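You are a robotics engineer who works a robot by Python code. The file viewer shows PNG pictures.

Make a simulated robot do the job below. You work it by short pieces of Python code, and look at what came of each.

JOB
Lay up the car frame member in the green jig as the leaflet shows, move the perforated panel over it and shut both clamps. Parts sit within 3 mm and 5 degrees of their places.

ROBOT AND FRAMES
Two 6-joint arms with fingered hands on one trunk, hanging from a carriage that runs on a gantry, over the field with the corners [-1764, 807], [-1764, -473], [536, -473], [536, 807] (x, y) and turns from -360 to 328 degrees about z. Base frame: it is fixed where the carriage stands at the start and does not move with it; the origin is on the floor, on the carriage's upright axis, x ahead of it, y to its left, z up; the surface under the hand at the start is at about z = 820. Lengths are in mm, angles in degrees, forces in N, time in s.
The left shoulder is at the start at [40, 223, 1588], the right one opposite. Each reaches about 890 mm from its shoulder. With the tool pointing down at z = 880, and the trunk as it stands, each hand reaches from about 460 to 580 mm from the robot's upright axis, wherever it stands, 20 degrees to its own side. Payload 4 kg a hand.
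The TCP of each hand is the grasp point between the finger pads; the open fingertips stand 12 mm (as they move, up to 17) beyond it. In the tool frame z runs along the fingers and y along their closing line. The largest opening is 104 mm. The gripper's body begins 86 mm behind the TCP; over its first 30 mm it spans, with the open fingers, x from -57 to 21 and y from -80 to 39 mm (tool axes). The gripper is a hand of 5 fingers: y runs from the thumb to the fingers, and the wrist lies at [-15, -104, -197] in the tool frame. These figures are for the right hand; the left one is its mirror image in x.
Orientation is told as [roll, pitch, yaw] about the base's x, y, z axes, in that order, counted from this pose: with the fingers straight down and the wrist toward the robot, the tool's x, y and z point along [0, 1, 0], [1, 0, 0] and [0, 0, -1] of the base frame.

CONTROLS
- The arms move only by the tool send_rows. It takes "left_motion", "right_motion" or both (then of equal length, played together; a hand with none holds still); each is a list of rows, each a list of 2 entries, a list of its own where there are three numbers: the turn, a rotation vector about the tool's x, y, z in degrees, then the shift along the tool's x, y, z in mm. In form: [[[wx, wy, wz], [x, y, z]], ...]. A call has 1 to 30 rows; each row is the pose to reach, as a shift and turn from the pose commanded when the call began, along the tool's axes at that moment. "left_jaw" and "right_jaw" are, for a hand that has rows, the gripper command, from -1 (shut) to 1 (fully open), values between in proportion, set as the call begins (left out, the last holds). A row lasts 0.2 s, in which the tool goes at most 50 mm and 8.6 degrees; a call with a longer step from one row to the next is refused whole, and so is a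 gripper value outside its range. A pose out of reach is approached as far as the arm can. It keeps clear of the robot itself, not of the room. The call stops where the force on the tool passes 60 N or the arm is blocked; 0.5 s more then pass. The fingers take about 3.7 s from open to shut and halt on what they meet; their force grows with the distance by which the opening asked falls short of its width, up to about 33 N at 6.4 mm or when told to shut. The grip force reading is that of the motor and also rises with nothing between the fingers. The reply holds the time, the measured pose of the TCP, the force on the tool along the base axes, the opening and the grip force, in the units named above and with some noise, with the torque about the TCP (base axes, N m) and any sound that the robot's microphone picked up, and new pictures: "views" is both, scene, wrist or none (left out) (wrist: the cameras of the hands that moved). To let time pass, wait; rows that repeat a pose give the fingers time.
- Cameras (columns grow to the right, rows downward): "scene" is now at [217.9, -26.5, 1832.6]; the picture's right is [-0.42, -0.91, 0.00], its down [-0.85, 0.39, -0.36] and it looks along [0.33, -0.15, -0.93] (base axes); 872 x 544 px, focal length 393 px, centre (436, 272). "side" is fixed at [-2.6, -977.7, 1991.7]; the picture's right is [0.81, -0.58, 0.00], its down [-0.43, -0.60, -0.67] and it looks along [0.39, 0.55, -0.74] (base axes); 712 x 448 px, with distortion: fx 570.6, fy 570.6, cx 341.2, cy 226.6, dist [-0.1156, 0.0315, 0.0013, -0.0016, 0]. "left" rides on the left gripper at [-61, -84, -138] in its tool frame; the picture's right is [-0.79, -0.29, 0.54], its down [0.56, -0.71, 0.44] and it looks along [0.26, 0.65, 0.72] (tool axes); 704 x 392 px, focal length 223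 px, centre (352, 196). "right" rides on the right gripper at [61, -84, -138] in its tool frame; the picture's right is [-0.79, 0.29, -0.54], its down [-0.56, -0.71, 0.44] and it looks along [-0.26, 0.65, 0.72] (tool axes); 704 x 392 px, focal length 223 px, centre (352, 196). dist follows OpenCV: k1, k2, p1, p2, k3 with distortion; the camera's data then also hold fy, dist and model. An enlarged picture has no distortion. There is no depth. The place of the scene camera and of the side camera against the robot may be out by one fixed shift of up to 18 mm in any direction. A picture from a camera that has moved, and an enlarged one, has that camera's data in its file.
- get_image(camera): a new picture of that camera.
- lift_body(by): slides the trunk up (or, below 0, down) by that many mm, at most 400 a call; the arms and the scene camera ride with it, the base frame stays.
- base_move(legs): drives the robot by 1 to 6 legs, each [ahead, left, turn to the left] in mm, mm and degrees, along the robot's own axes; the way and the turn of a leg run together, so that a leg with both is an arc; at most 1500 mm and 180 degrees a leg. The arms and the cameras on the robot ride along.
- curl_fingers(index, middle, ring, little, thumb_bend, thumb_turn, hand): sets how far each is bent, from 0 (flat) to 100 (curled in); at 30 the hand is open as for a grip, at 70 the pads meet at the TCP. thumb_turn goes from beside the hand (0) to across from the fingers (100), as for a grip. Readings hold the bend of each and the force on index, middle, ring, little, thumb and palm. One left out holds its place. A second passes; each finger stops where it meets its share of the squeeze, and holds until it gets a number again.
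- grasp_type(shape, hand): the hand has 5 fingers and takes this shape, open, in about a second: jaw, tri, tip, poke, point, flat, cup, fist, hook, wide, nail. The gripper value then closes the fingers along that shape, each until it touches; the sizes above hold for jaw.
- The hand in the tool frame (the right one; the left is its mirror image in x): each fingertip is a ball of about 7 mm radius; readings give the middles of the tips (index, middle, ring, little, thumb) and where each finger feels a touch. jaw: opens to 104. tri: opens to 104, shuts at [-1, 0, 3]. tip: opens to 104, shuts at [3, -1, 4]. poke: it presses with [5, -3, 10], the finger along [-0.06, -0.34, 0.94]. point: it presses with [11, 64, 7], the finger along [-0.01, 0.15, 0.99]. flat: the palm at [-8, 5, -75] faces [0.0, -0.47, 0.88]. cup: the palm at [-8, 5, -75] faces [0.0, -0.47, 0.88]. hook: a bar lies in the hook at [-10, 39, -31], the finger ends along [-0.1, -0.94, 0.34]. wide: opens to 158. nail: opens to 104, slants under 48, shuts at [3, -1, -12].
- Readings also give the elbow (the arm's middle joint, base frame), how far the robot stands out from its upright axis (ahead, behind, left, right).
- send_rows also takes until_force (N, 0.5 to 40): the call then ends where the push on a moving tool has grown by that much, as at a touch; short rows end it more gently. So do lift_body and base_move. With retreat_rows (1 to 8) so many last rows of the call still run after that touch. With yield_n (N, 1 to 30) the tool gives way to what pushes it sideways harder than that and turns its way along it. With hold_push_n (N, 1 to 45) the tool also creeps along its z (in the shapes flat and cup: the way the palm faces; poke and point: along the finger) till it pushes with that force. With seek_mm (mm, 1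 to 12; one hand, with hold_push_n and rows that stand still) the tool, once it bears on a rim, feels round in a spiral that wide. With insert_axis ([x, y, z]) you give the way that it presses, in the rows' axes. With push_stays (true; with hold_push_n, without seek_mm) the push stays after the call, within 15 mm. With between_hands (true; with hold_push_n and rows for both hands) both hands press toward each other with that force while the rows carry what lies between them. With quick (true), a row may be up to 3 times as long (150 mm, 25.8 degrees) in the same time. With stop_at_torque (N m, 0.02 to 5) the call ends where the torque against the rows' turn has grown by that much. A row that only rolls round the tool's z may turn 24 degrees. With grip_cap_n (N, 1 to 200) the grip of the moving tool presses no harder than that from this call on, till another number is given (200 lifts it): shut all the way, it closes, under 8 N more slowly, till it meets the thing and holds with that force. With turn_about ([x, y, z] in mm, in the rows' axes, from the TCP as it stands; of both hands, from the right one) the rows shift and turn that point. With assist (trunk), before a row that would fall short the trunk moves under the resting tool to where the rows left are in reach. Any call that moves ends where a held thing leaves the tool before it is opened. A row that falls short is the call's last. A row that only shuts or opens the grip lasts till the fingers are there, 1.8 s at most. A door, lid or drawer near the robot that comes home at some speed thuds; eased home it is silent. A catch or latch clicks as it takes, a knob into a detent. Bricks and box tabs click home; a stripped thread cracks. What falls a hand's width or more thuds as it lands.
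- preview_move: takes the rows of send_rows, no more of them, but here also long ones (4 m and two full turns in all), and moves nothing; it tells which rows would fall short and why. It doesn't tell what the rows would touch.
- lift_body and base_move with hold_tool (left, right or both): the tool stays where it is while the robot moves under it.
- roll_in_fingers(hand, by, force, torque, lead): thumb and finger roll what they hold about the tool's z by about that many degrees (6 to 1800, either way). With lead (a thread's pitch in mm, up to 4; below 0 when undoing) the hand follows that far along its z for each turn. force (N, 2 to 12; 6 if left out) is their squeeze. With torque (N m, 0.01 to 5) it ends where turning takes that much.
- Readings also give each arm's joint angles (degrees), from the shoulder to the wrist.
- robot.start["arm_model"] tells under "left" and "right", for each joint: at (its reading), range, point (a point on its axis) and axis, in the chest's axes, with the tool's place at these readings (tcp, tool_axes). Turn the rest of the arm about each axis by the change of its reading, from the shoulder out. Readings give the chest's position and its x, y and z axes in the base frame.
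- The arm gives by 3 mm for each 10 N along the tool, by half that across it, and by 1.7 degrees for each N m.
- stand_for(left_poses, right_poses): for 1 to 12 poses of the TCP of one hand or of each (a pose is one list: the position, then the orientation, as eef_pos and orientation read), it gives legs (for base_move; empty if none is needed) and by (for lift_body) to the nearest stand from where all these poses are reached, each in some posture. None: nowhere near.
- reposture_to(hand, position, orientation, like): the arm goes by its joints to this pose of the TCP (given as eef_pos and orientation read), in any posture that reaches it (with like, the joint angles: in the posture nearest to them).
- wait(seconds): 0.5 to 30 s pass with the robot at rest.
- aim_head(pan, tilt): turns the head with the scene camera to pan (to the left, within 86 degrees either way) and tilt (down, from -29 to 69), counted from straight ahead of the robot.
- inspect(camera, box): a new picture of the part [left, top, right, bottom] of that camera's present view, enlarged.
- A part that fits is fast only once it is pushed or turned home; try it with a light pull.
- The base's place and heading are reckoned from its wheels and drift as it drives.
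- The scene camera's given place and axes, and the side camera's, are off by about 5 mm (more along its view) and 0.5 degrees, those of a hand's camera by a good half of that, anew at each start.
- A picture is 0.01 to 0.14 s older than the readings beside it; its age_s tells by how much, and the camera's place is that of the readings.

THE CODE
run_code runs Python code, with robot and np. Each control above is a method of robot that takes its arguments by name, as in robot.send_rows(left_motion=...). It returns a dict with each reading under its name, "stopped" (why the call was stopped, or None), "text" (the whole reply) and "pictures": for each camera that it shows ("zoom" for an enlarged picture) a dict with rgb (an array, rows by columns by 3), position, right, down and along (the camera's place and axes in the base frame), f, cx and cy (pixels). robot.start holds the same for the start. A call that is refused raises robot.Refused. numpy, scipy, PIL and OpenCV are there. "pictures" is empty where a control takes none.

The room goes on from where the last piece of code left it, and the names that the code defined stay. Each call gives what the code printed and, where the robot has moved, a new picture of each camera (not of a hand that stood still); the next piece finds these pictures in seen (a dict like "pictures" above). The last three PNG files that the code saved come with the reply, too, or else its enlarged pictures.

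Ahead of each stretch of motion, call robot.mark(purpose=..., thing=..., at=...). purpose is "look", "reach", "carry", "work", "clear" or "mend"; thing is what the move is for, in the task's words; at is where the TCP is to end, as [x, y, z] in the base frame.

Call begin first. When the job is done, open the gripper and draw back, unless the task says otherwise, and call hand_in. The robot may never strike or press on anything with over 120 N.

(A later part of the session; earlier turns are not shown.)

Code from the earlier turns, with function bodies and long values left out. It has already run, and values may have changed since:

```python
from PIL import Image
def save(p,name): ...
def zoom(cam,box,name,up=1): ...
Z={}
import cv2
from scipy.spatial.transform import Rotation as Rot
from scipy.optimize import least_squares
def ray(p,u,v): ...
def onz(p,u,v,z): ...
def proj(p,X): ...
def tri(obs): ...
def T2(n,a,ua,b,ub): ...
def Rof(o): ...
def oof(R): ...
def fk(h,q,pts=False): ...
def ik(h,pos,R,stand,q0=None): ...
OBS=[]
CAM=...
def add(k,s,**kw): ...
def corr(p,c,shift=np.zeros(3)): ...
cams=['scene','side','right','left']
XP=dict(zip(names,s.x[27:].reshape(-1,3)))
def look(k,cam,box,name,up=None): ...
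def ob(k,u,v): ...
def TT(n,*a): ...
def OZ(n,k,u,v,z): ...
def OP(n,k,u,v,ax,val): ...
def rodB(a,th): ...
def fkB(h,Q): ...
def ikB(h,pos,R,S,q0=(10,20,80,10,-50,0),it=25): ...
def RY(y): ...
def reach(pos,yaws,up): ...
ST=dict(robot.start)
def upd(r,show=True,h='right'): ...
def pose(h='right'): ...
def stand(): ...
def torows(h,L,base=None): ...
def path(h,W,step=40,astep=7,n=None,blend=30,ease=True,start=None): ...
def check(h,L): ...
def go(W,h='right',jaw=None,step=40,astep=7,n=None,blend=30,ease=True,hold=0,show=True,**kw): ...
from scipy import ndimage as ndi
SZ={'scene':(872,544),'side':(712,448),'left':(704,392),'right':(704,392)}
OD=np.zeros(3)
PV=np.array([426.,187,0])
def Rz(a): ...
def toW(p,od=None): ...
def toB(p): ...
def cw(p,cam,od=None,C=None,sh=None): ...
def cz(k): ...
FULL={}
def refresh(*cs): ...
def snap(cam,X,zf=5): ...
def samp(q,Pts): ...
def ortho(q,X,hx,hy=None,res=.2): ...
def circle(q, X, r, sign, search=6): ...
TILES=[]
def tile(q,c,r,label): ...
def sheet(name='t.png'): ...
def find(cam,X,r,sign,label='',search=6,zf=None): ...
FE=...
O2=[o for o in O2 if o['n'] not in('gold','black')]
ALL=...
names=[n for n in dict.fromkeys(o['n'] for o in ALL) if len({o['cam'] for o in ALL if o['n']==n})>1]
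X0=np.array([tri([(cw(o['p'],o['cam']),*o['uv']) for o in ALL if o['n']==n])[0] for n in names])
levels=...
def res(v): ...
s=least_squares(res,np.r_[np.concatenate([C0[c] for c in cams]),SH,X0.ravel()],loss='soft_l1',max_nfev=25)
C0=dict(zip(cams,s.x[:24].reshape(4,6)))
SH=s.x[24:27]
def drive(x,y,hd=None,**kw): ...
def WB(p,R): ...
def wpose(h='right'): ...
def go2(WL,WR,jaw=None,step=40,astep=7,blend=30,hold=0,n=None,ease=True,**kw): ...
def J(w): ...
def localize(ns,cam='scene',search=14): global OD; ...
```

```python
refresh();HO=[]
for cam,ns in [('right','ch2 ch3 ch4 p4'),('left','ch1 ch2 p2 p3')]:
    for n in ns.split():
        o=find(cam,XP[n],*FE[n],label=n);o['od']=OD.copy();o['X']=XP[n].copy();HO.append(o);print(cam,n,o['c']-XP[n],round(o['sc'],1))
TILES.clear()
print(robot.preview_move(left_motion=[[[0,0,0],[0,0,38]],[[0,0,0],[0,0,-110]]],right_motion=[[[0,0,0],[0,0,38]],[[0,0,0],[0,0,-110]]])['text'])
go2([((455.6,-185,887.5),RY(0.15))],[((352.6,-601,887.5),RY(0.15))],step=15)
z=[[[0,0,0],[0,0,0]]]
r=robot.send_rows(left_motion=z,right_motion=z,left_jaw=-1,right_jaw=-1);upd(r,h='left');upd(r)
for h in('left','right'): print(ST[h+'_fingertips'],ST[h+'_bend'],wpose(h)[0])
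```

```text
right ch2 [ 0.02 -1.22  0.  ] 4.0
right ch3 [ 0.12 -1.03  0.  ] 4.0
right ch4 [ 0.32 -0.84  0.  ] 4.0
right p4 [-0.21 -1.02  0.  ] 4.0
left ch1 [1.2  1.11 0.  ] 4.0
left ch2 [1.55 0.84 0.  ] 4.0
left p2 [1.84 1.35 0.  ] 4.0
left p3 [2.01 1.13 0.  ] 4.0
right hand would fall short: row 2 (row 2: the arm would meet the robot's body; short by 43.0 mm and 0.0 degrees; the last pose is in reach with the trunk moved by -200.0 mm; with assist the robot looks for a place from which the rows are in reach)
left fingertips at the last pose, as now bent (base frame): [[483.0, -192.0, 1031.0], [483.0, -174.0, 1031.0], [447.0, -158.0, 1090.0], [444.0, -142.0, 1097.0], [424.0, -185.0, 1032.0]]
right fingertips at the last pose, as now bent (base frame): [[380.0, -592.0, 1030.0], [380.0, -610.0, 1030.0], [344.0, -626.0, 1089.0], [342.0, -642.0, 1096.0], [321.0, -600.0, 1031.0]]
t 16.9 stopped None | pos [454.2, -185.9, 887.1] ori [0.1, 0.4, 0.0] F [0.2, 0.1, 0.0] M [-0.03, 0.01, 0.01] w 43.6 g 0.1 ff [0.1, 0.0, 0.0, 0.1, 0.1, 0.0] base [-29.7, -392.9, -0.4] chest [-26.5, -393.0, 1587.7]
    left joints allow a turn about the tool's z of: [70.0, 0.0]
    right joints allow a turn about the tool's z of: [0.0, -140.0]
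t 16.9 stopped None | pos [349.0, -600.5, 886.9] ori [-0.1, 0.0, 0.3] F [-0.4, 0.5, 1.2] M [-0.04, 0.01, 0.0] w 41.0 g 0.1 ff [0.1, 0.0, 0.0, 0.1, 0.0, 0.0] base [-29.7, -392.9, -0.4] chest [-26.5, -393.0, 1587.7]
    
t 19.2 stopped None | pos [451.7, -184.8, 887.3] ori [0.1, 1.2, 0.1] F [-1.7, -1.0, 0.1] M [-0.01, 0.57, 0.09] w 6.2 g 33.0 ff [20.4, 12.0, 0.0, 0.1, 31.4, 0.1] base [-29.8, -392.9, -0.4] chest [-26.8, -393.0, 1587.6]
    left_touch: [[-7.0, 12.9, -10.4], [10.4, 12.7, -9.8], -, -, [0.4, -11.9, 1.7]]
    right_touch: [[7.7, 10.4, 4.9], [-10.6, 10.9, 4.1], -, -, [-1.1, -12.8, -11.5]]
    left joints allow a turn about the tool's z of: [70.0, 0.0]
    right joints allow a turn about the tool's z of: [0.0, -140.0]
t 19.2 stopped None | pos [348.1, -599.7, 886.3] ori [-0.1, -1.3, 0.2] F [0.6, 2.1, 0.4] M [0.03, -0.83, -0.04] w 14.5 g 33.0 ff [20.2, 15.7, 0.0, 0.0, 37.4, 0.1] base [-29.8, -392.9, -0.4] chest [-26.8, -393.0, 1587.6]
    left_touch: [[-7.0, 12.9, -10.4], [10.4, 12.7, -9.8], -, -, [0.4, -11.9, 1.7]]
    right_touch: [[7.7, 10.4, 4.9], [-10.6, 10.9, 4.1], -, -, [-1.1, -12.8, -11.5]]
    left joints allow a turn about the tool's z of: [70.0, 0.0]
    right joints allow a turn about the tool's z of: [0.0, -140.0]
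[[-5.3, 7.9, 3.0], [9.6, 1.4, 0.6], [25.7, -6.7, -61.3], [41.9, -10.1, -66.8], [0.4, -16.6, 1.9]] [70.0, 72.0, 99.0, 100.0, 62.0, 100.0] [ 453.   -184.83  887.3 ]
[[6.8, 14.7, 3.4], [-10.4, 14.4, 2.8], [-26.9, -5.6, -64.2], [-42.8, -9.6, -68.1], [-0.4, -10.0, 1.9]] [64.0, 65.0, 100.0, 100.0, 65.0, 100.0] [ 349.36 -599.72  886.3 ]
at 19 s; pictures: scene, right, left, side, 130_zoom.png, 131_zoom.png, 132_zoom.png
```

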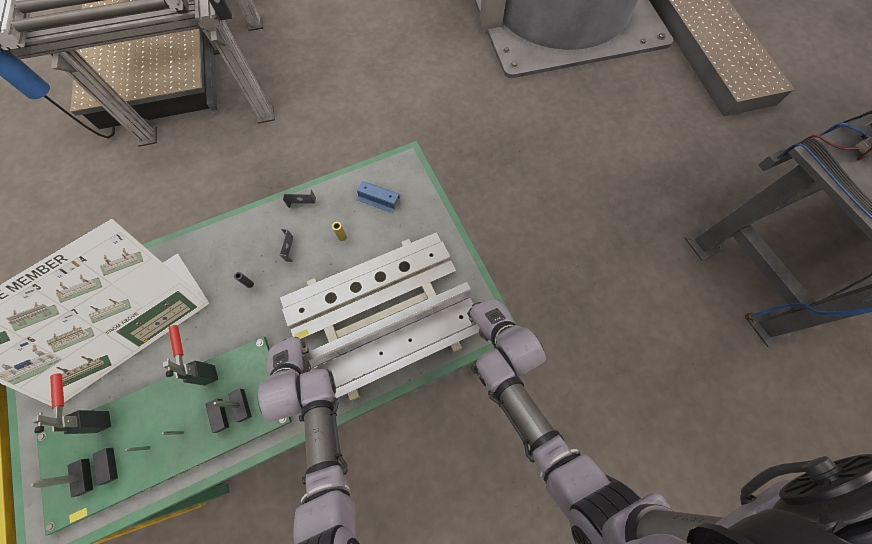

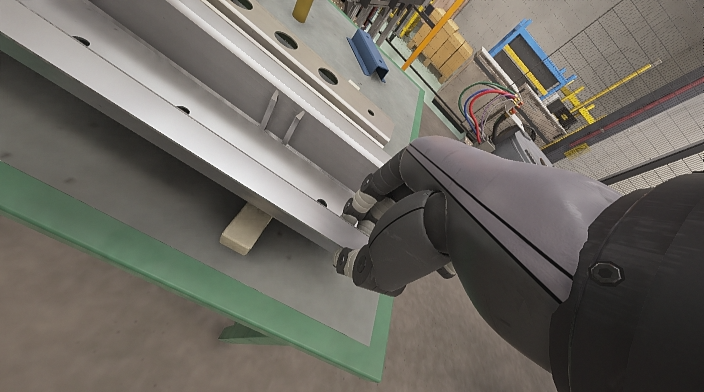

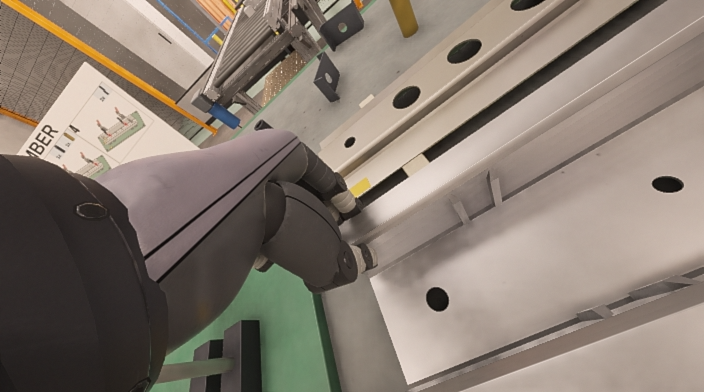

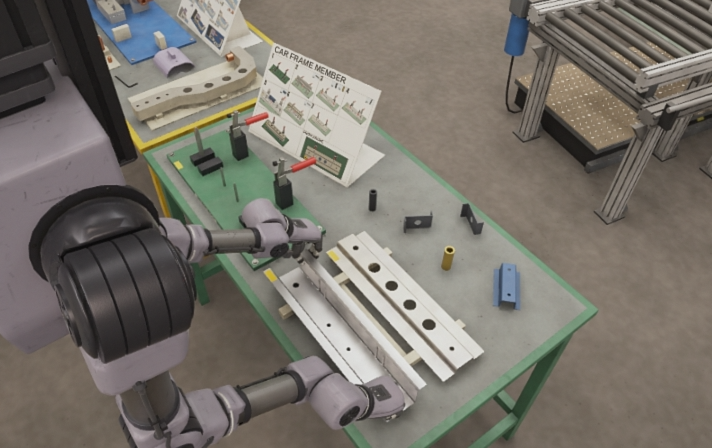

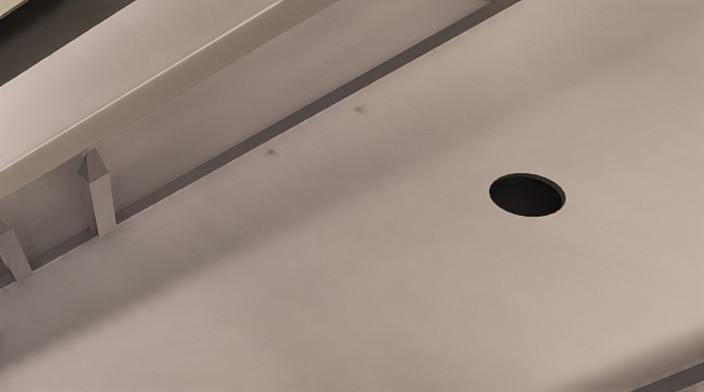

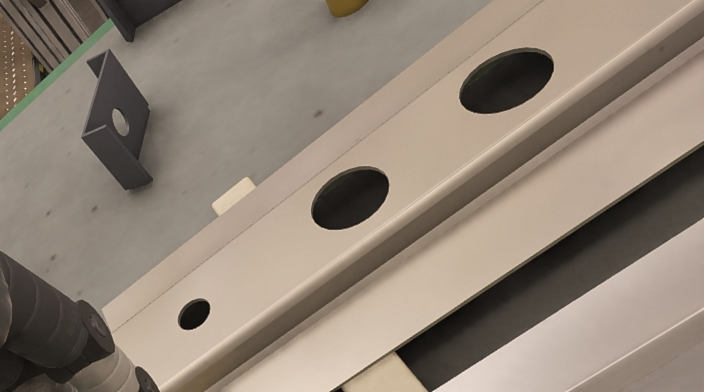

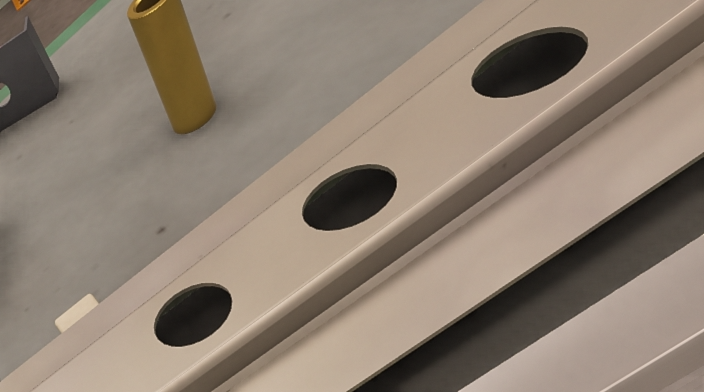

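```python
def relrows(D,R=None,step=30,n=None,blend=20,ease=True,hold=0):
    R=RY(0.15) if R is None else R
    L=path('right',[(Rz(-OD[2])@np.array(d,float),R) for d in D],step,7,n,blend,ease,start=(np.zeros(3),R))
    return torows('right',L+[L[-1]]*hold,(np.zeros(3),R))
for d in [(25,0,140),(25,-15,140),(45,-10,140),(60,-15,140),(60,-30,140),(80,-15,140)]:
    rw=relrows([(0,0,30),d]);print(d,robot.preview_move(left_motion=rw,right_motion=rw)['text'].split('left fingertips')[0])
def tri3(n,X,cs,search=8,r=None):
    Os=[find(c,X,*(r or FE[n]),label=n,search=search) for c in cs];Os=[o for o in Os if o and o['sc']>2]
    if len(Os)<2: print(n,'only',[(o['cam'],o['c']) for o in Os]);return Os[0]['c'] if Os else None
    Y,e=tri([(cw(o['p'],o['cam']),*o['uv']) for o in Os]);print(n,Y,e,[o['cam'] for o in Os]);return Y
refresh()
tri3('ch1',XP['ch1'],['side','left']);tri3('ch2',XP['ch2'],['side','scene','left']);tri3('ch3',XP['ch3'],['side','scene']);tri3('ch4',XP['ch4'],['scene'])
sheet()
```

```text
(25, 0, 140) right hand would fall short: row 6, 7 (row 6: the arm would meet the robot's body; short by 20.0 mm and 0.0 degrees; the last pose is in reach with the trunk moved by -200.0 mm; with assist the robot looks for a place from which the rows are in reach)

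(25, -15, 140) every row is in reach

(45, -10, 140) every row is in reach

(60, -15, 140) every row is in reach

(60, -30, 140) left hand would fall short: row 6, 7 (row 6: the arm would meet the robot's body; short by 3.0 mm and 0.0 degrees; no clear posture reaches the last pose from here; it does with the tool turned by [0.0, 15.0, 0.0] degrees about the base axes; with assist the robot looks for a place from which the rows are in reach)

(80, -15, 140) every row is in reach

ch1 [ 403.67 -205.87  836.71] [0.61 0.61] ['side', 'left']
ch2 [ 403.22 -352.39  838.6 ] [0.63 0.65 1.11] ['side', 'scene', 'left']
ch3 [ 402.43 -432.83  839.95] [0.08 0.08] ['side', 'scene']
ch4 only [('scene', array([ 402.87, -578.03,  839.44]))]
at 19 s; pictures: scene, side, t.png
```

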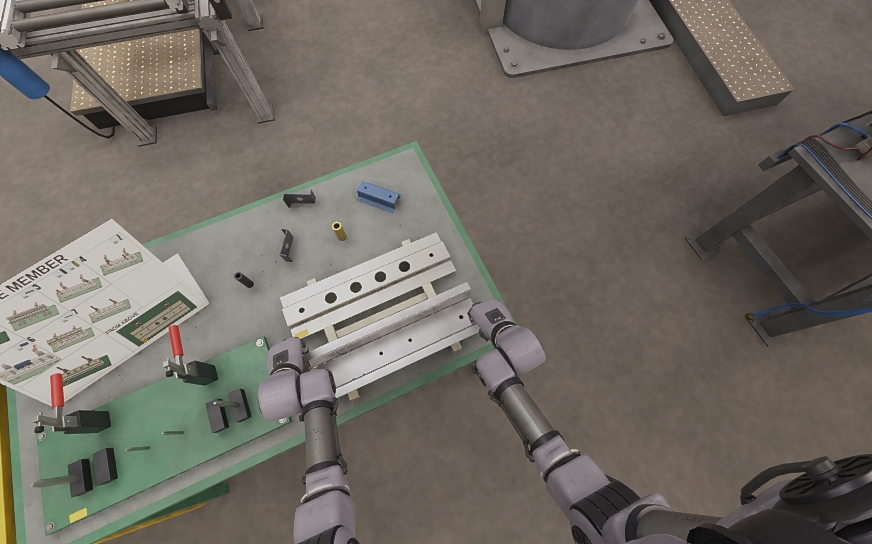

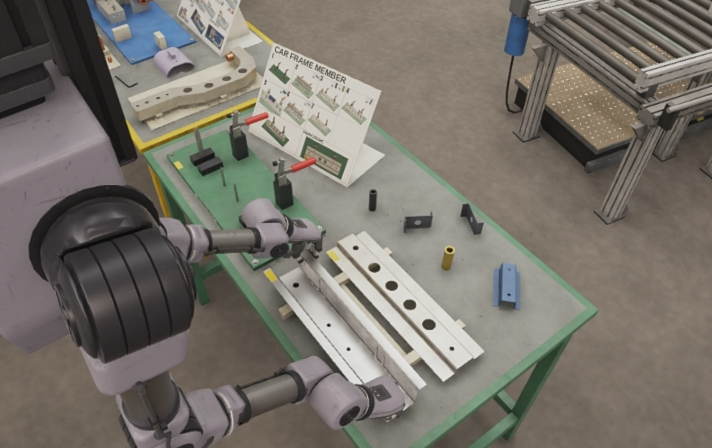

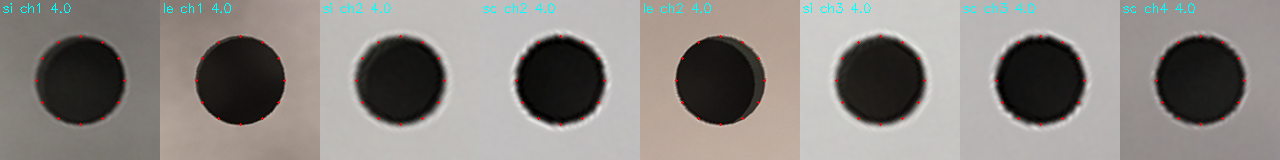

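```python
def both(D,DR=None,step=30,n=None,hold=0,blend=20,ease=True,**kw):
    a=relrows(D,step=step,n=n,blend=blend,ease=ease);n=len(a)
    a=relrows(D,step=step,n=n,blend=blend,ease=ease,hold=hold);b=relrows(DR or D,step=step,n=n,blend=blend,ease=ease,hold=hold)
    r=robot.send_rows(left_motion=a,right_motion=b,**kw);upd(r,True,'left');upd(dict(r,text=''));return r
rw=relrows([(0,0,30),(45,-12,148)],step=25);t=robot.preview_move(left_motion=rw,right_motion=rw)['text'];print(t[:200])
robot.mark(purpose='carry',thing='channel of the frame member',at=[374,-21,905])
both([(0,0,30),(45,-12,148 if t.startswith('every') else 140)],step=25)
for h in('left','right'): print(ST[h+'_fingertips'],wpose(h)[0])
refresh();d=np.array([44,-12,145])
tri3('ch1',XP['ch1']+d,['side','left'],12);tri3('ch2',XP['ch2']+d,['side','scene'],12);tri3('ch3',XP['ch3']+d,['side','scene'],12);tri3('ch4',XP['ch4']+d,['scene'],12)
sheet()
```

```text
every row is in reach
left fingertips at the last pose, as now bent (base frame): [[507.0, -203.0, 1032.0], [501.0, -187.0, 1034.0], [492.0, -171.0, 1096.0], [489.0, -155.0, 1102.0], [483.0, -197.0, 1
t 21.2 stopped None | pos [497.2, -199.2, 1034.5] ori [0.1, 1.5, 0.4] F [-1.1, -2.3, -8.4] M [-0.03, 0.69, 0.1] w 5.3 g 33.8 ff [24.1, 13.9, 0.0, 0.1, 33.7, 0.1] base [-29.7, -392.9, -0.4] chest [-27.8, -393.0, 1588.3]
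    left_touch: [[-6.9, 13.7, -8.2], [10.6, 14.5, -8.7], -, -, [0.9, -12.2, 2.4]]
    right_touch: [[8.2, 10.4, 3.7], [-9.4, 10.6, 2.3], -, -, [0.3, -13.4, -13.2]]
    left joints allow a turn about the tool's z of: [120.0, 0.0]
    right joints allow a turn about the tool's z of: [0.0, -120.0]
t 21.2 stopped None | pos [395.4, -613.6, 1036.7] ori [0.0, -1.1, 0.3] F [-0.5, 2.5, -8.4] M [0.04, -0.71, 0.01] w 14.4 g 32.8 ff [19.0, 14.2, 0.0, 0.0, 34.6, 0.0] base [-29.7, -392.9, -0.4] chest [-27.8, -393.0, 1588.3]
    
[[-6.0, 8.4, 3.1], [9.7, 2.4, 2.0], [26.7, -4.8, -65.8], [43.4, -6.7, -69.9], [0.7, -16.1, 1.6]] [ 498.5  -199.24 1034.5 ]
[[7.2, 13.4, 3.7], [-10.4, 14.4, 2.8], [-26.9, -3.9, -66.5], [-43.1, -8.0, -71.3], [0.3, -11.0, 1.5]] [ 396.66 -613.63 1036.7 ]
ch1 only [('side', array([ 449.68, -215.16,  984.42]))]
ch2 [ 447.23 -364.98  990.04] [0.1 0.1] ['side', 'scene']
ch3 [ 447.55 -445.02  989.63] [0.03 0.03] ['side', 'scene']
ch4 only [('scene', array([ 449.41, -590.93,  984.44]))]
at 21 s; pictures: scene, right, left, side, t.png
```

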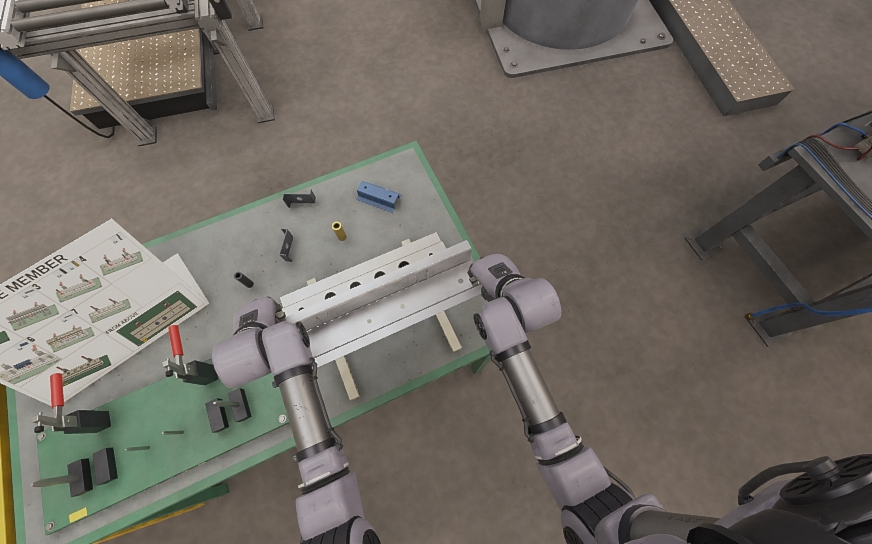

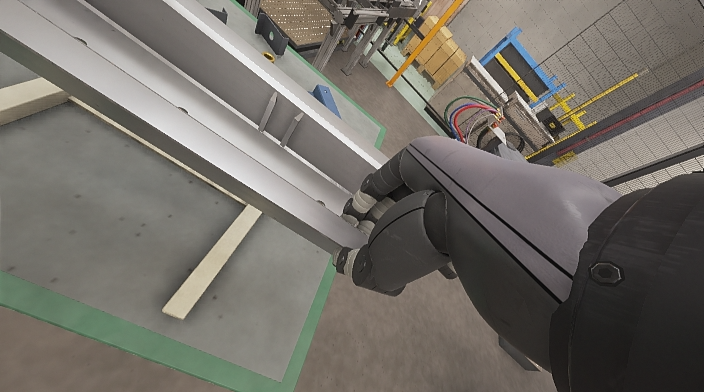

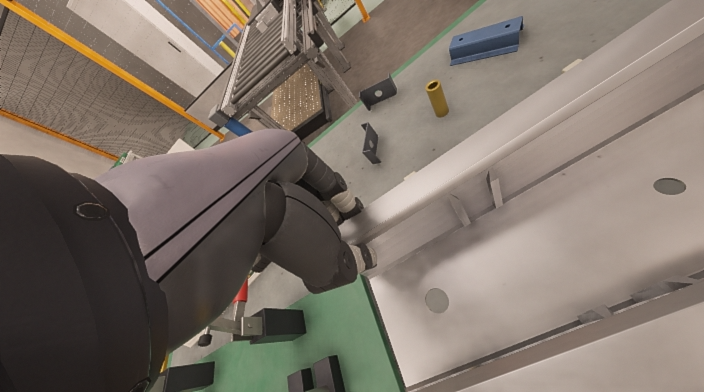

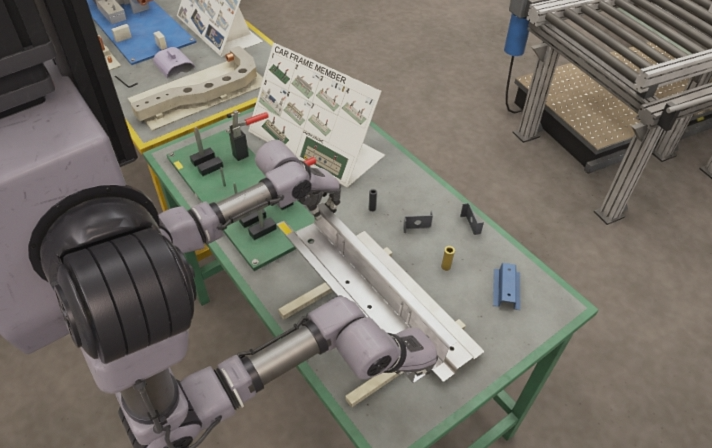

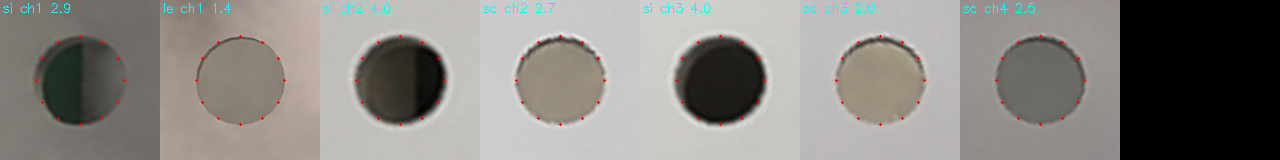

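```python
JC=np.array([427.6,187.3])
b=toW([*stand()[:2],0])
drive(b[0]+JC[0]-447.4-1,b[1]+JC[1]+405.0)
localize('boltFR boltNR boltNL boltFL p1 p2 p3 p6 gold')
d=np.array([JC[0]-404.1,JC[1]+393,150.4]);H={}
for n in('ch1','ch2','ch3','ch4'): H[n]=tri3(n,XP[n]+d,['side','scene']+(['left'] if n=='ch1' else []),14)
sheet()
```

```text
t 24.8 stopped None | pos [370.4, -15.3, 1035.5] ori [0.0, -1.0, 0.4] F [0.4, 3.9, -8.6] M [0.05, -0.72, 0.04] w 14.5 g 33.1 ff [18.9, 14.6, 0.0, 0.0, 34.1, 0.1] base [-52.7, 202.2, -0.1] chest [-54.1, 202.9, 1588.0]
    left_touch: [[-7.9, 14.5, -9.2], [9.8, 13.7, -10.2], -, -, [-0.3, -10.3, 1.9]]
    right_touch: [[7.3, 10.4, 3.9], [-10.2, 10.2, 2.1], -, -, [-0.1, -13.5, -13.7]]
OD [-0.56 -0.16  0.  ] {'p1': [0.0, 0.1], 'p2': [0.0, 0.0], 'p3': [0.0, -0.0], 'p6': [0.0, -0.1], 'gold': [-0.1, 0.0]}
ch1 only [('left', array([419.74, 379.12, 989.82]))]
ch2 [420.28 232.52 989.23] [0.04 0.04] ['side', 'scene']
ch3 only [('scene', array([420.11, 152.51, 989.8 ]))]
ch4 [420.85   7.36 987.01] [0.01 0.01] ['side', 'scene']
at 25 s; pictures: scene, right, left, side, t.png
```

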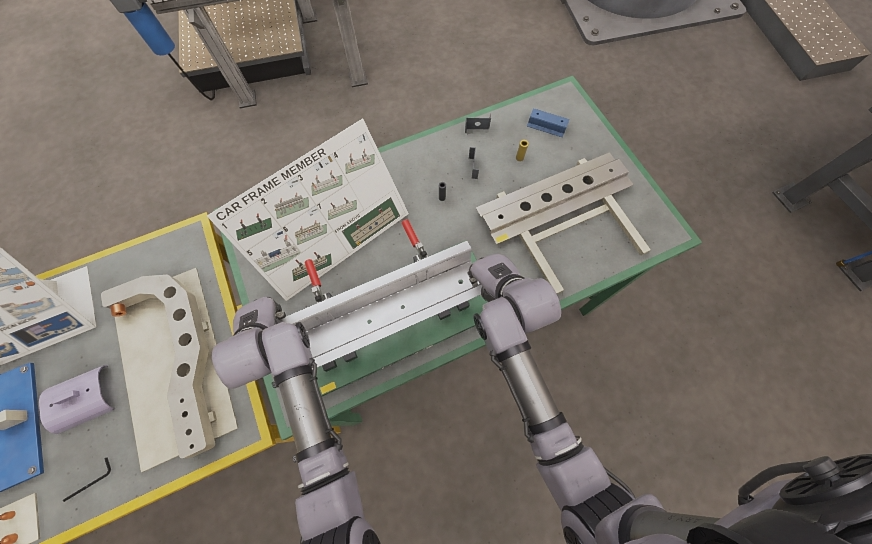

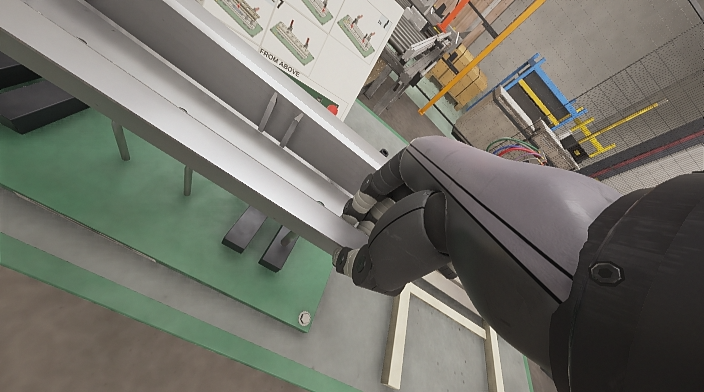

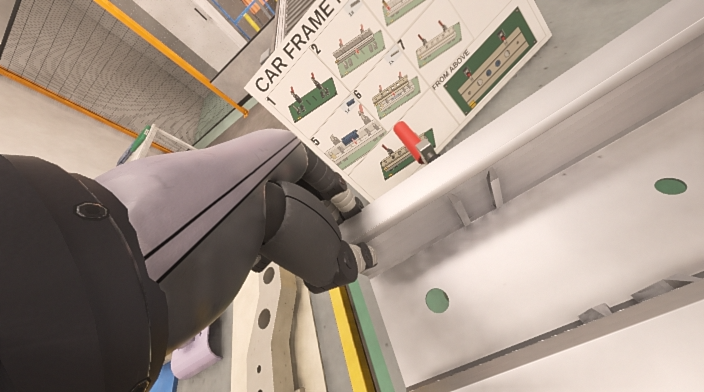

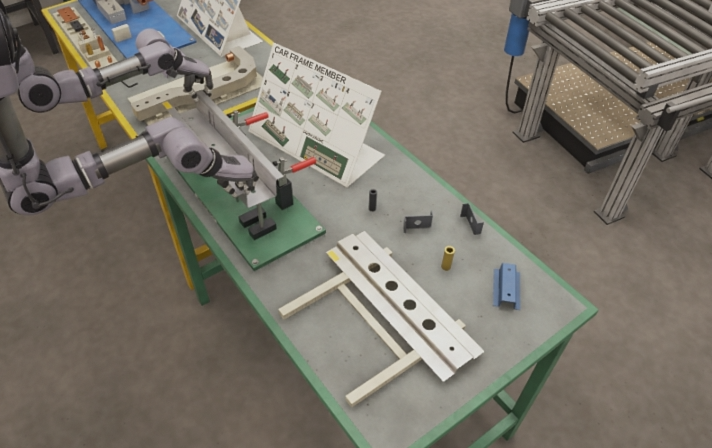

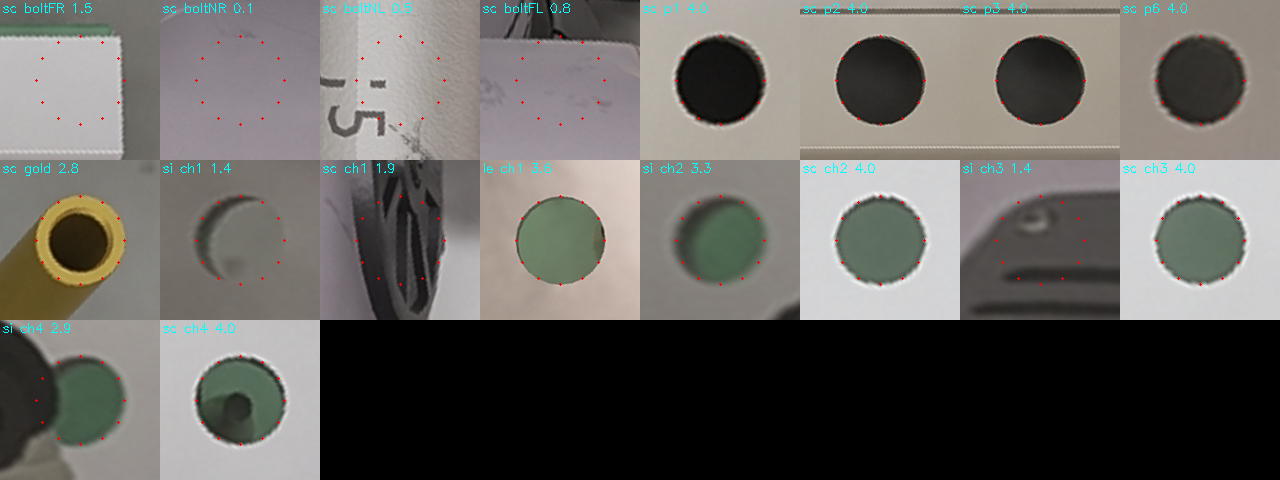

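```python
rw=relrows([(7.2,-5.1,-18),(7.2,-5.1,-134)],step=25);print(robot.preview_move(left_motion=rw,right_motion=rw)['text'][:200])
both([(7.2,-5.1,-19),(7.2,-5.1,-73)],[(7.2,-5.1,-17),(7.2,-5.1,-71)],step=8,blend=4,until_force=10)
refresh()
for n,pn in(('ch2','pinM1'),('ch3','pinM2')): H[n]=tri3(n,np.r_[XP[pn][:2],917],['side','scene'],8)
sheet()
```

```text
every row is in reach
left fingertips at the last pose, as now bent (base frame): [[488.0, 389.0, 897.0], [481.0, 405.0, 899.0], [474.0, 421.0, 967.0], [472.0, 437.0, 971.0], [462.0, 395.0, 900.0]]
ri
t 28.3 stopped None | pos [479.2, 395.2, 963.8] ori [0.2, 1.6, 0.2] F [3.4, -0.2, -7.4] M [-0.01, 0.6, 0.05] w 5.1 g 33.3 ff [25.5, 13.9, 0.1, 0.0, 32.5, 0.1] base [-52.7, 202.6, -0.1] chest [-53.9, 203.1, 1588.0]
    left_touch: [[-6.8, 14.9, -9.2], [9.5, 15.1, -9.2], -, -, [-0.6, -11.1, 1.3]]
    right_touch: [[6.8, 8.4, 3.8], [-10.8, 9.2, 2.0], -, -, [0.4, -13.0, -14.9]]
    left joints allow a turn about the tool's z of: [80.0, -10.0]
    right joints allow a turn about the tool's z of: [20.0, -170.0]
t 28.3 stopped None | pos [381.1, -20.4, 967.4] ori [0.0, -1.0, 0.5] F [-1.2, -1.7, -8.1] M [0.03, -0.75, 0.01] w 14.3 g 33.3 ff [19.7, 14.0, 0.1, 0.0, 35.7, 0.1] base [-52.7, 202.6, -0.1] chest [-53.9, 203.1, 1588.0]
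    
ch2 [427.46 227.6  919.18] [0.02 0.02] ['side', 'scene']
ch3 only [('scene', array([428.36, 147.53, 917.  ]))]
at 28 s; pictures: scene, right, left, side, t.png
```

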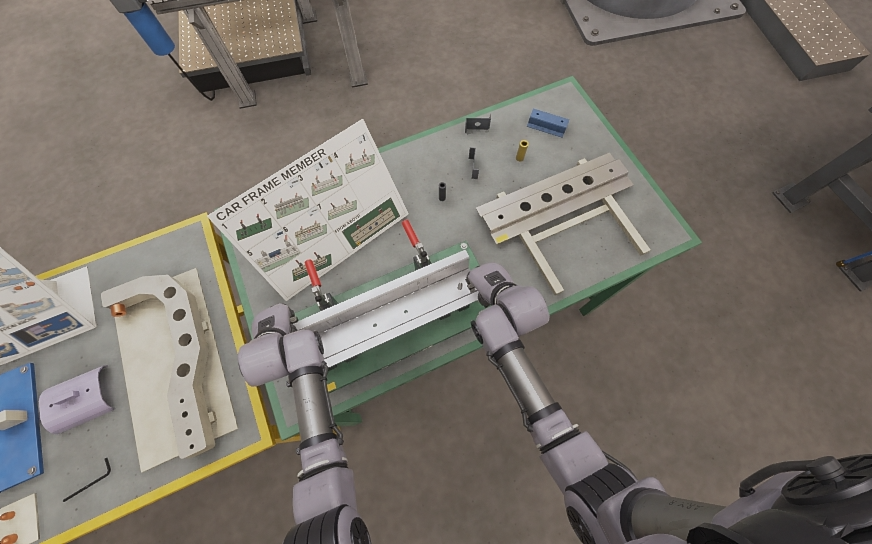

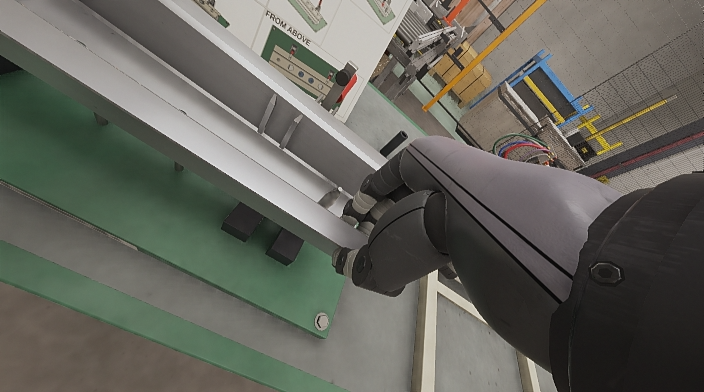

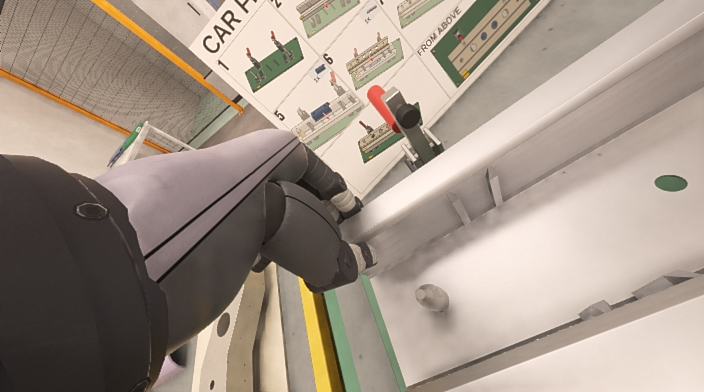

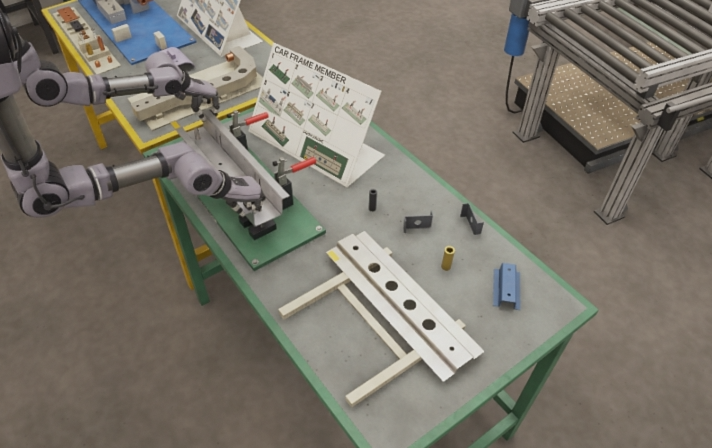

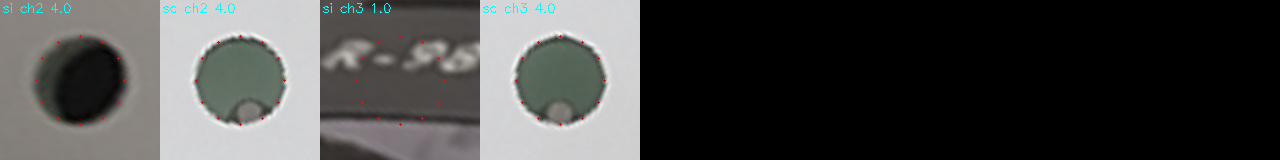

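```python
both([(0.3,0,-65)],[(0,0,-65)],step=8,until_force=12)
refresh()
for c,n in(('scene','a.png'),('side','b.png')):
    p=snap(c,[427,187,880],3);save(p,n)
```

```text
t 31.7 stopped stopped in row 10 (left hand): the force on the tool changed by as much as was asked; the commanded pose now lies on the row's line, as far along as the tool got | pos [479.2, 393.7, 905.4] ori [0.3, 1.6, 0.3] F [5.2, 1.7, -8.5] M [-0.02, 0.55, 0.05] w 5.2 g 32.5 ff [27.0, 11.9, 0.0, 0.1, 30.5, 0.0] base [-52.5, 202.6, -0.1] chest [-53.7, 203.4, 1587.7]
    left_touch: [[-8.3, 14.1, -9.4], [10.4, 15.7, -10.6], -, -, [0.4, -11.1, 1.2]]
    right_touch: [[6.8, 7.4, 1.6], [-9.9, 8.4, 1.1], -, -, [-0.1, -16.6, -14.7]]
    left joints allow a turn about the tool's z of: [50.0, 0.0]
    right joints allow a turn about the tool's z of: [40.0, -110.0]
    stopped in row 10 (left hand): the force on the tool changed by as much as was asked; the commanded pose now lies on the row's line, as far along as the tool got
t 31.7 stopped stopped in row 10 (left hand): the force on the tool changed by as much as was asked; the commanded pose now lies on the row's line, as far along as the tool got | pos [379.5, -20.1, 908.2] ori [0.0, -1.1, 0.5] F [-3.5, 0.2, -8.3] M [-0.02, -0.8, 0.0] w 15.8 g 33.0 ff [19.0, 13.7, 0.1, 0.0, 37.2, 0.0] base [-52.5, 202.6, -0.1] chest [-53.7, 203.4, 1587.7]
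at 32 s; pictures: scene, right, left, side, a.png, b.png
```

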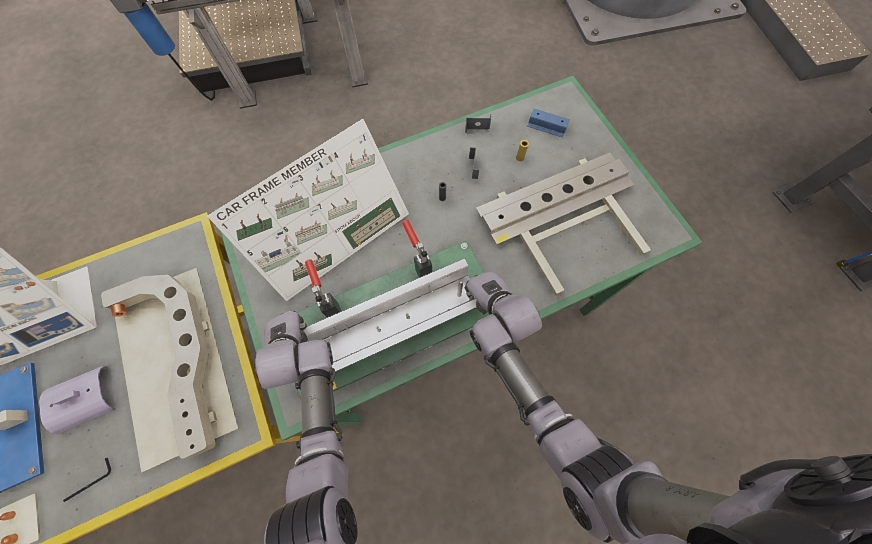

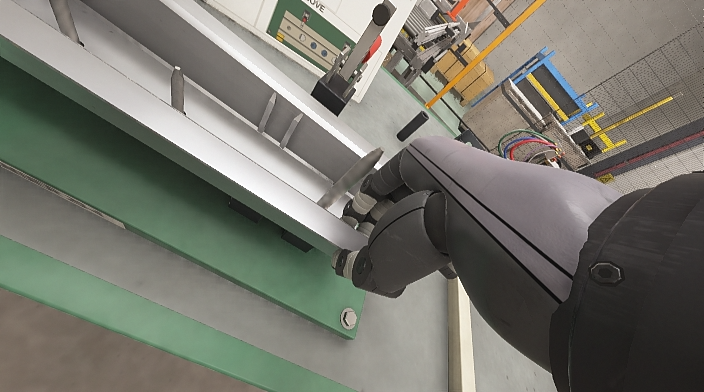

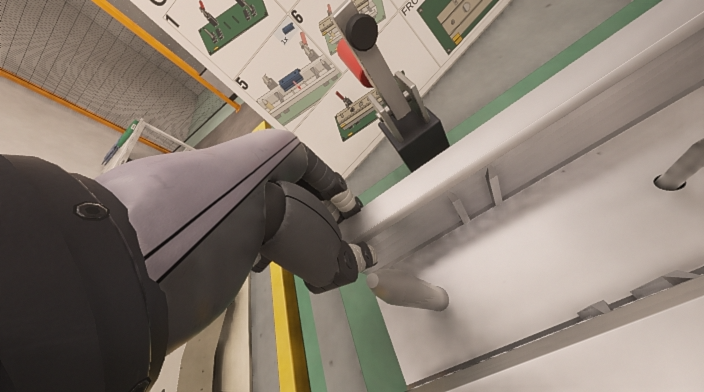

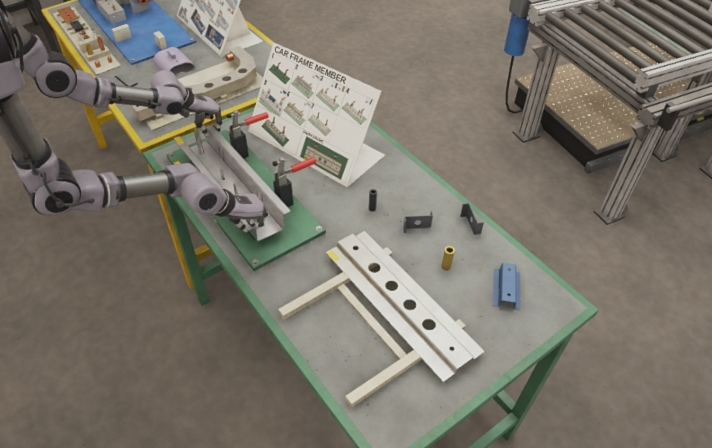

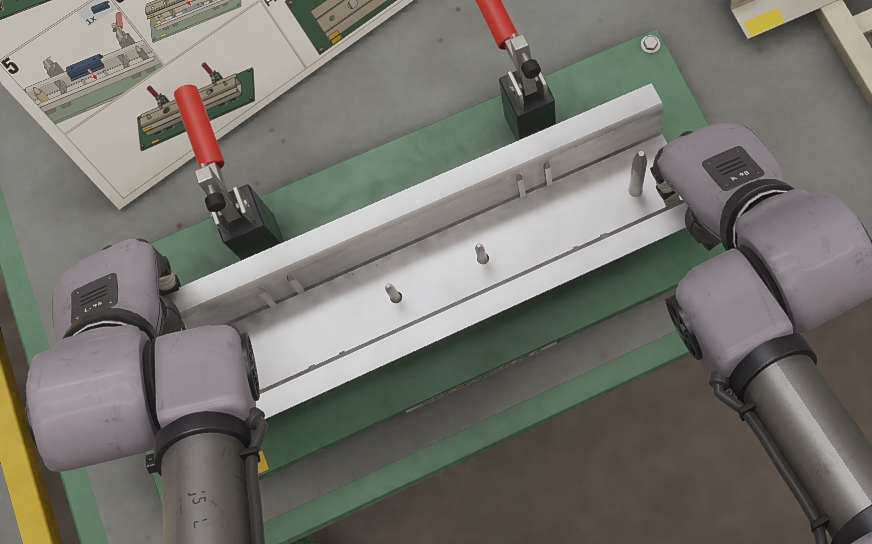

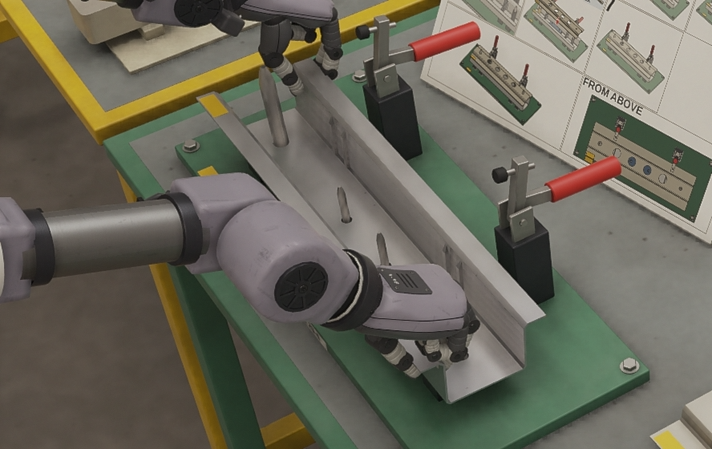

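```python
both([(0,0,-3)],n=1)
robot.mark(purpose='clear',thing='channel of the frame member',at=[420,-60,1050])
z=[[[0,0,0],[0,0,0]]]
r=robot.send_rows(left_motion=z,right_motion=z,left_jaw=J(37),right_jaw=J(38));upd(r,h='left');upd(dict(r,text=''))
for h in('left','right'): print(ST[h+'_fingertips'],wpose(h)[0])
```

```text
t 32.3 stopped None | pos [478.8, 394.6, 904.5] ori [0.1, 1.4, 0.4] F [1.4, 0.1, 0.2] M [-0.06, 0.61, 0.05] w 5.6 g 32.6 ff [24.9, 11.5, 0.0, 0.1, 33.2, 0.0] base [-52.8, 202.6, -0.1] chest [-54.0, 203.2, 1588.3]
    left_touch: [[-8.6, 14.3, -9.4], [10.7, 14.8, -10.7], -, -, [0.1, -10.6, 1.5]]
    right_touch: [[6.2, 7.4, 1.9], [-10.1, 7.4, 0.7], -, -, [0.1, -16.2, -13.9]]
    left joints allow a turn about the tool's z of: [0.0, 0.0]
    right joints allow a turn about the tool's z of: [50.0, -110.0]
t 32.3 stopped None | pos [380.9, -20.4, 907.4] ori [0.0, -1.5, 0.4] F [-4.2, -0.3, -1.5] M [-0.01, -0.81, -0.04] w 15.9 g 32.8 ff [17.7, 12.9, 0.0, 0.0, 37.1, 0.0] base [-52.8, 202.6, -0.1] chest [-54.0, 203.2, 1588.3]
    
t 34.9 stopped None | pos [480.0, 394.6, 904.7] ori [0.1, 1.7, 0.3] F [0.7, 0.3, -0.2] M [-0.02, 0.0, -0.01] w 39.0 g 0.0 ff [0.1, 0.1, 0.0, 0.0, 0.1, 0.1] base [-52.7, 202.6, -0.1] chest [-51.0, 203.5, 1587.7]
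    left joints allow a turn about the tool's z of: [50.0, 0.0]
    right joints allow a turn about the tool's z of: [40.0, -110.0]
t 34.9 stopped None | pos [381.1, -21.2, 907.4] ori [-0.1, -1.6, 0.6] F [-0.6, -0.7, 0.2] M [0.03, 0.0, -0.01] w 37.4 g 0.0 ff [0.1, 0.0, 0.1, 0.0, 0.0, 0.0] base [-52.7, 202.6, -0.1] chest [-51.0, 203.5, 1587.7]
    
[[-8.2, 25.4, 4.2], [8.9, 24.8, 3.9], [26.2, -6.7, -56.0], [41.8, -9.4, -62.0], [0.3, -27.0, 3.6]] [479.44 394.44 904.7 ]
[[8.8, 26.0, 4.5], [-9.5, 26.0, 3.8], [-26.1, -7.1, -55.8], [-42.2, -10.1, -61.6], [-0.4, -26.9, 3.4]] [380.55 -21.37 907.4 ]
at 35 s; pictures: scene, right, left, side
```

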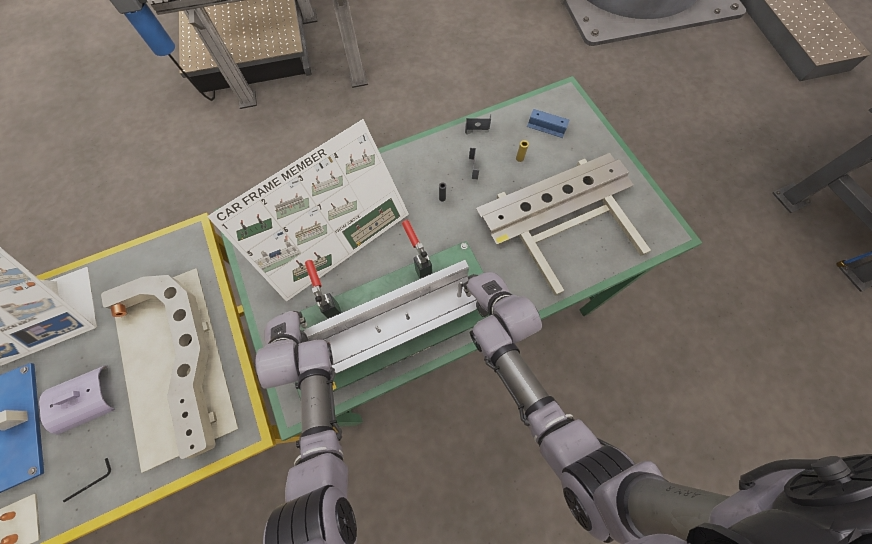

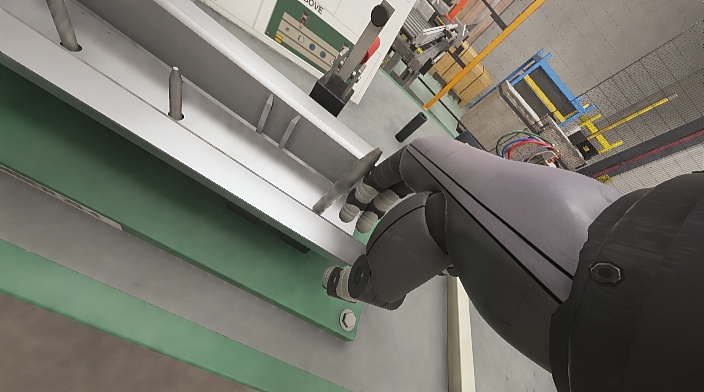

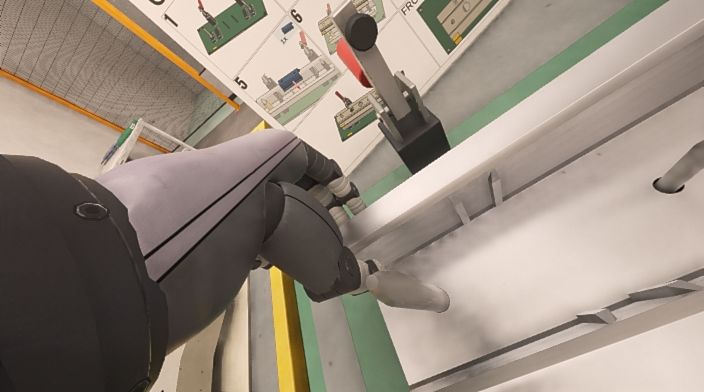

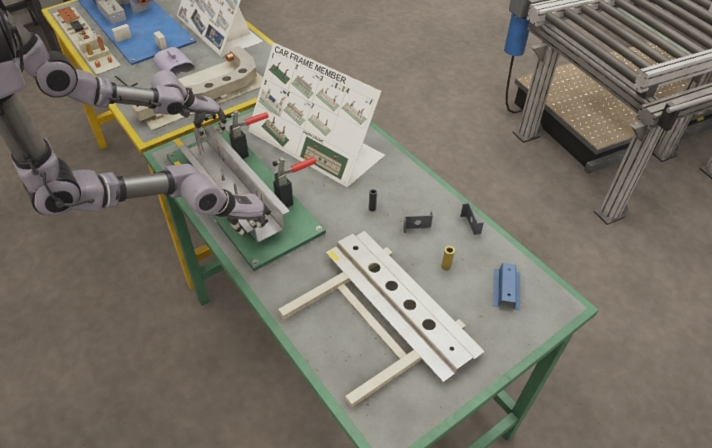

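```python
def prev2(WL,WR,step=40,astep=7):
    WL=[WB(*w) for w in WL];WR=[WB(*w) for w in WR]
    n=max(len(path('left',WL,step,astep)),len(path('right',WR,step,astep)))
    t=robot.preview_move(left_motion=torows('left',path('left',WL,step,astep,n)),right_motion=torows('right',path('right',WR,step,astep,n)))['text'].split('left fingertips')[0];print(n,t);return t.startswith('every')
def prev(W,h='right',step=40,astep=7):
    t=robot.preview_move(**{h+'_motion':torows(h,path(h,[WB(*w) for w in W],step,astep))})['text'].split(h+' fingertips')[0];print(t.strip());return t.startswith('every')
def gow(W,h='right',**kw): return go([WB(*w) for w in W],h,**kw)
WL=[((479,398,960),RY(0)),((470,440,1080),RY(-10)),((350,475,1230),RY(-68))];WR=[((378,-24,945),RY(0)),((382,-35,990),RY(0)),((417,-67,1010),RY(0))]
if prev2(WL,WR):
    go2(WL,WR,blend=15)
    robot.mark(purpose='reach',thing='black sleeve',at=[734,-91,880])
    drive(264,179)
    localize('boltFR boltNR boltNL boltFL pinL pinR p1 p3 p6 gold');TILES.clear()
    FE['black']=(10.75,1)
    Bk=tri3('black',XP['black'],['scene','side'],4,r=(6.6,1));sheet()
```

```text
15 every row is in reach

t 38.5 stopped None | pos [345.7, 475.0, 1227.1] ori [0.3, 0.0, -68.0] F [-0.2, -0.1, 0.2] M [-0.03, -0.03, 0.0] w 39.0 g 0.0 ff [0.0, 0.0, 0.0, 0.1, 0.0, 0.1] base [-52.7, 202.6, -0.1] chest [-51.0, 203.5, 1587.7]
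    left joints allow a turn about the tool's z of: [30.0, -80.0]
    right joints allow a turn about the tool's z of: [70.0, -150.0]
t 38.5 stopped None | pos [419.8, -67.9, 1006.1] ori [0.2, 0.1, 0.1] F [0.5, -0.6, 0.1] M [0.0, 0.01, 0.0] w 37.9 g 0.1 ff [0.0, 0.0, 0.1, 0.1, 0.1, 0.0] base [-52.7, 202.6, -0.1] chest [-51.0, 203.5, 1587.7]
    
t 40.9 stopped None | pos [735.9, -89.8, 1006.5] ori [0.1, 0.2, 0.3] F [0.2, -0.1, 0.4] M [0.0, 0.02, 0.0] w 37.9 g 0.2 ff [0.0, 0.1, 0.0, 0.0, 0.0, 0.0] base [260.8, 182.9, 0.2] chest [263.1, 180.8, 1587.1]
OD [-0.54  0.79  0.01] {'boltNR': [-0.2, -0.1], 'boltNL': [-0.3, 0.0], 'boltFL': [1.8, 0.6], 'pinL': [-0.1, -0.0], 'pinR': [-0.1, -0.1], 'p1': [0.0, 0.1], 'p3': [0.0, -0.1], 'p6': [0.0, -0.2], 'gold': [0.1, 0.0]}
black only [('side', array([733.83, -92.62, 887.24]))]
at 41 s; pictures: scene, right, left, side, t.png
```

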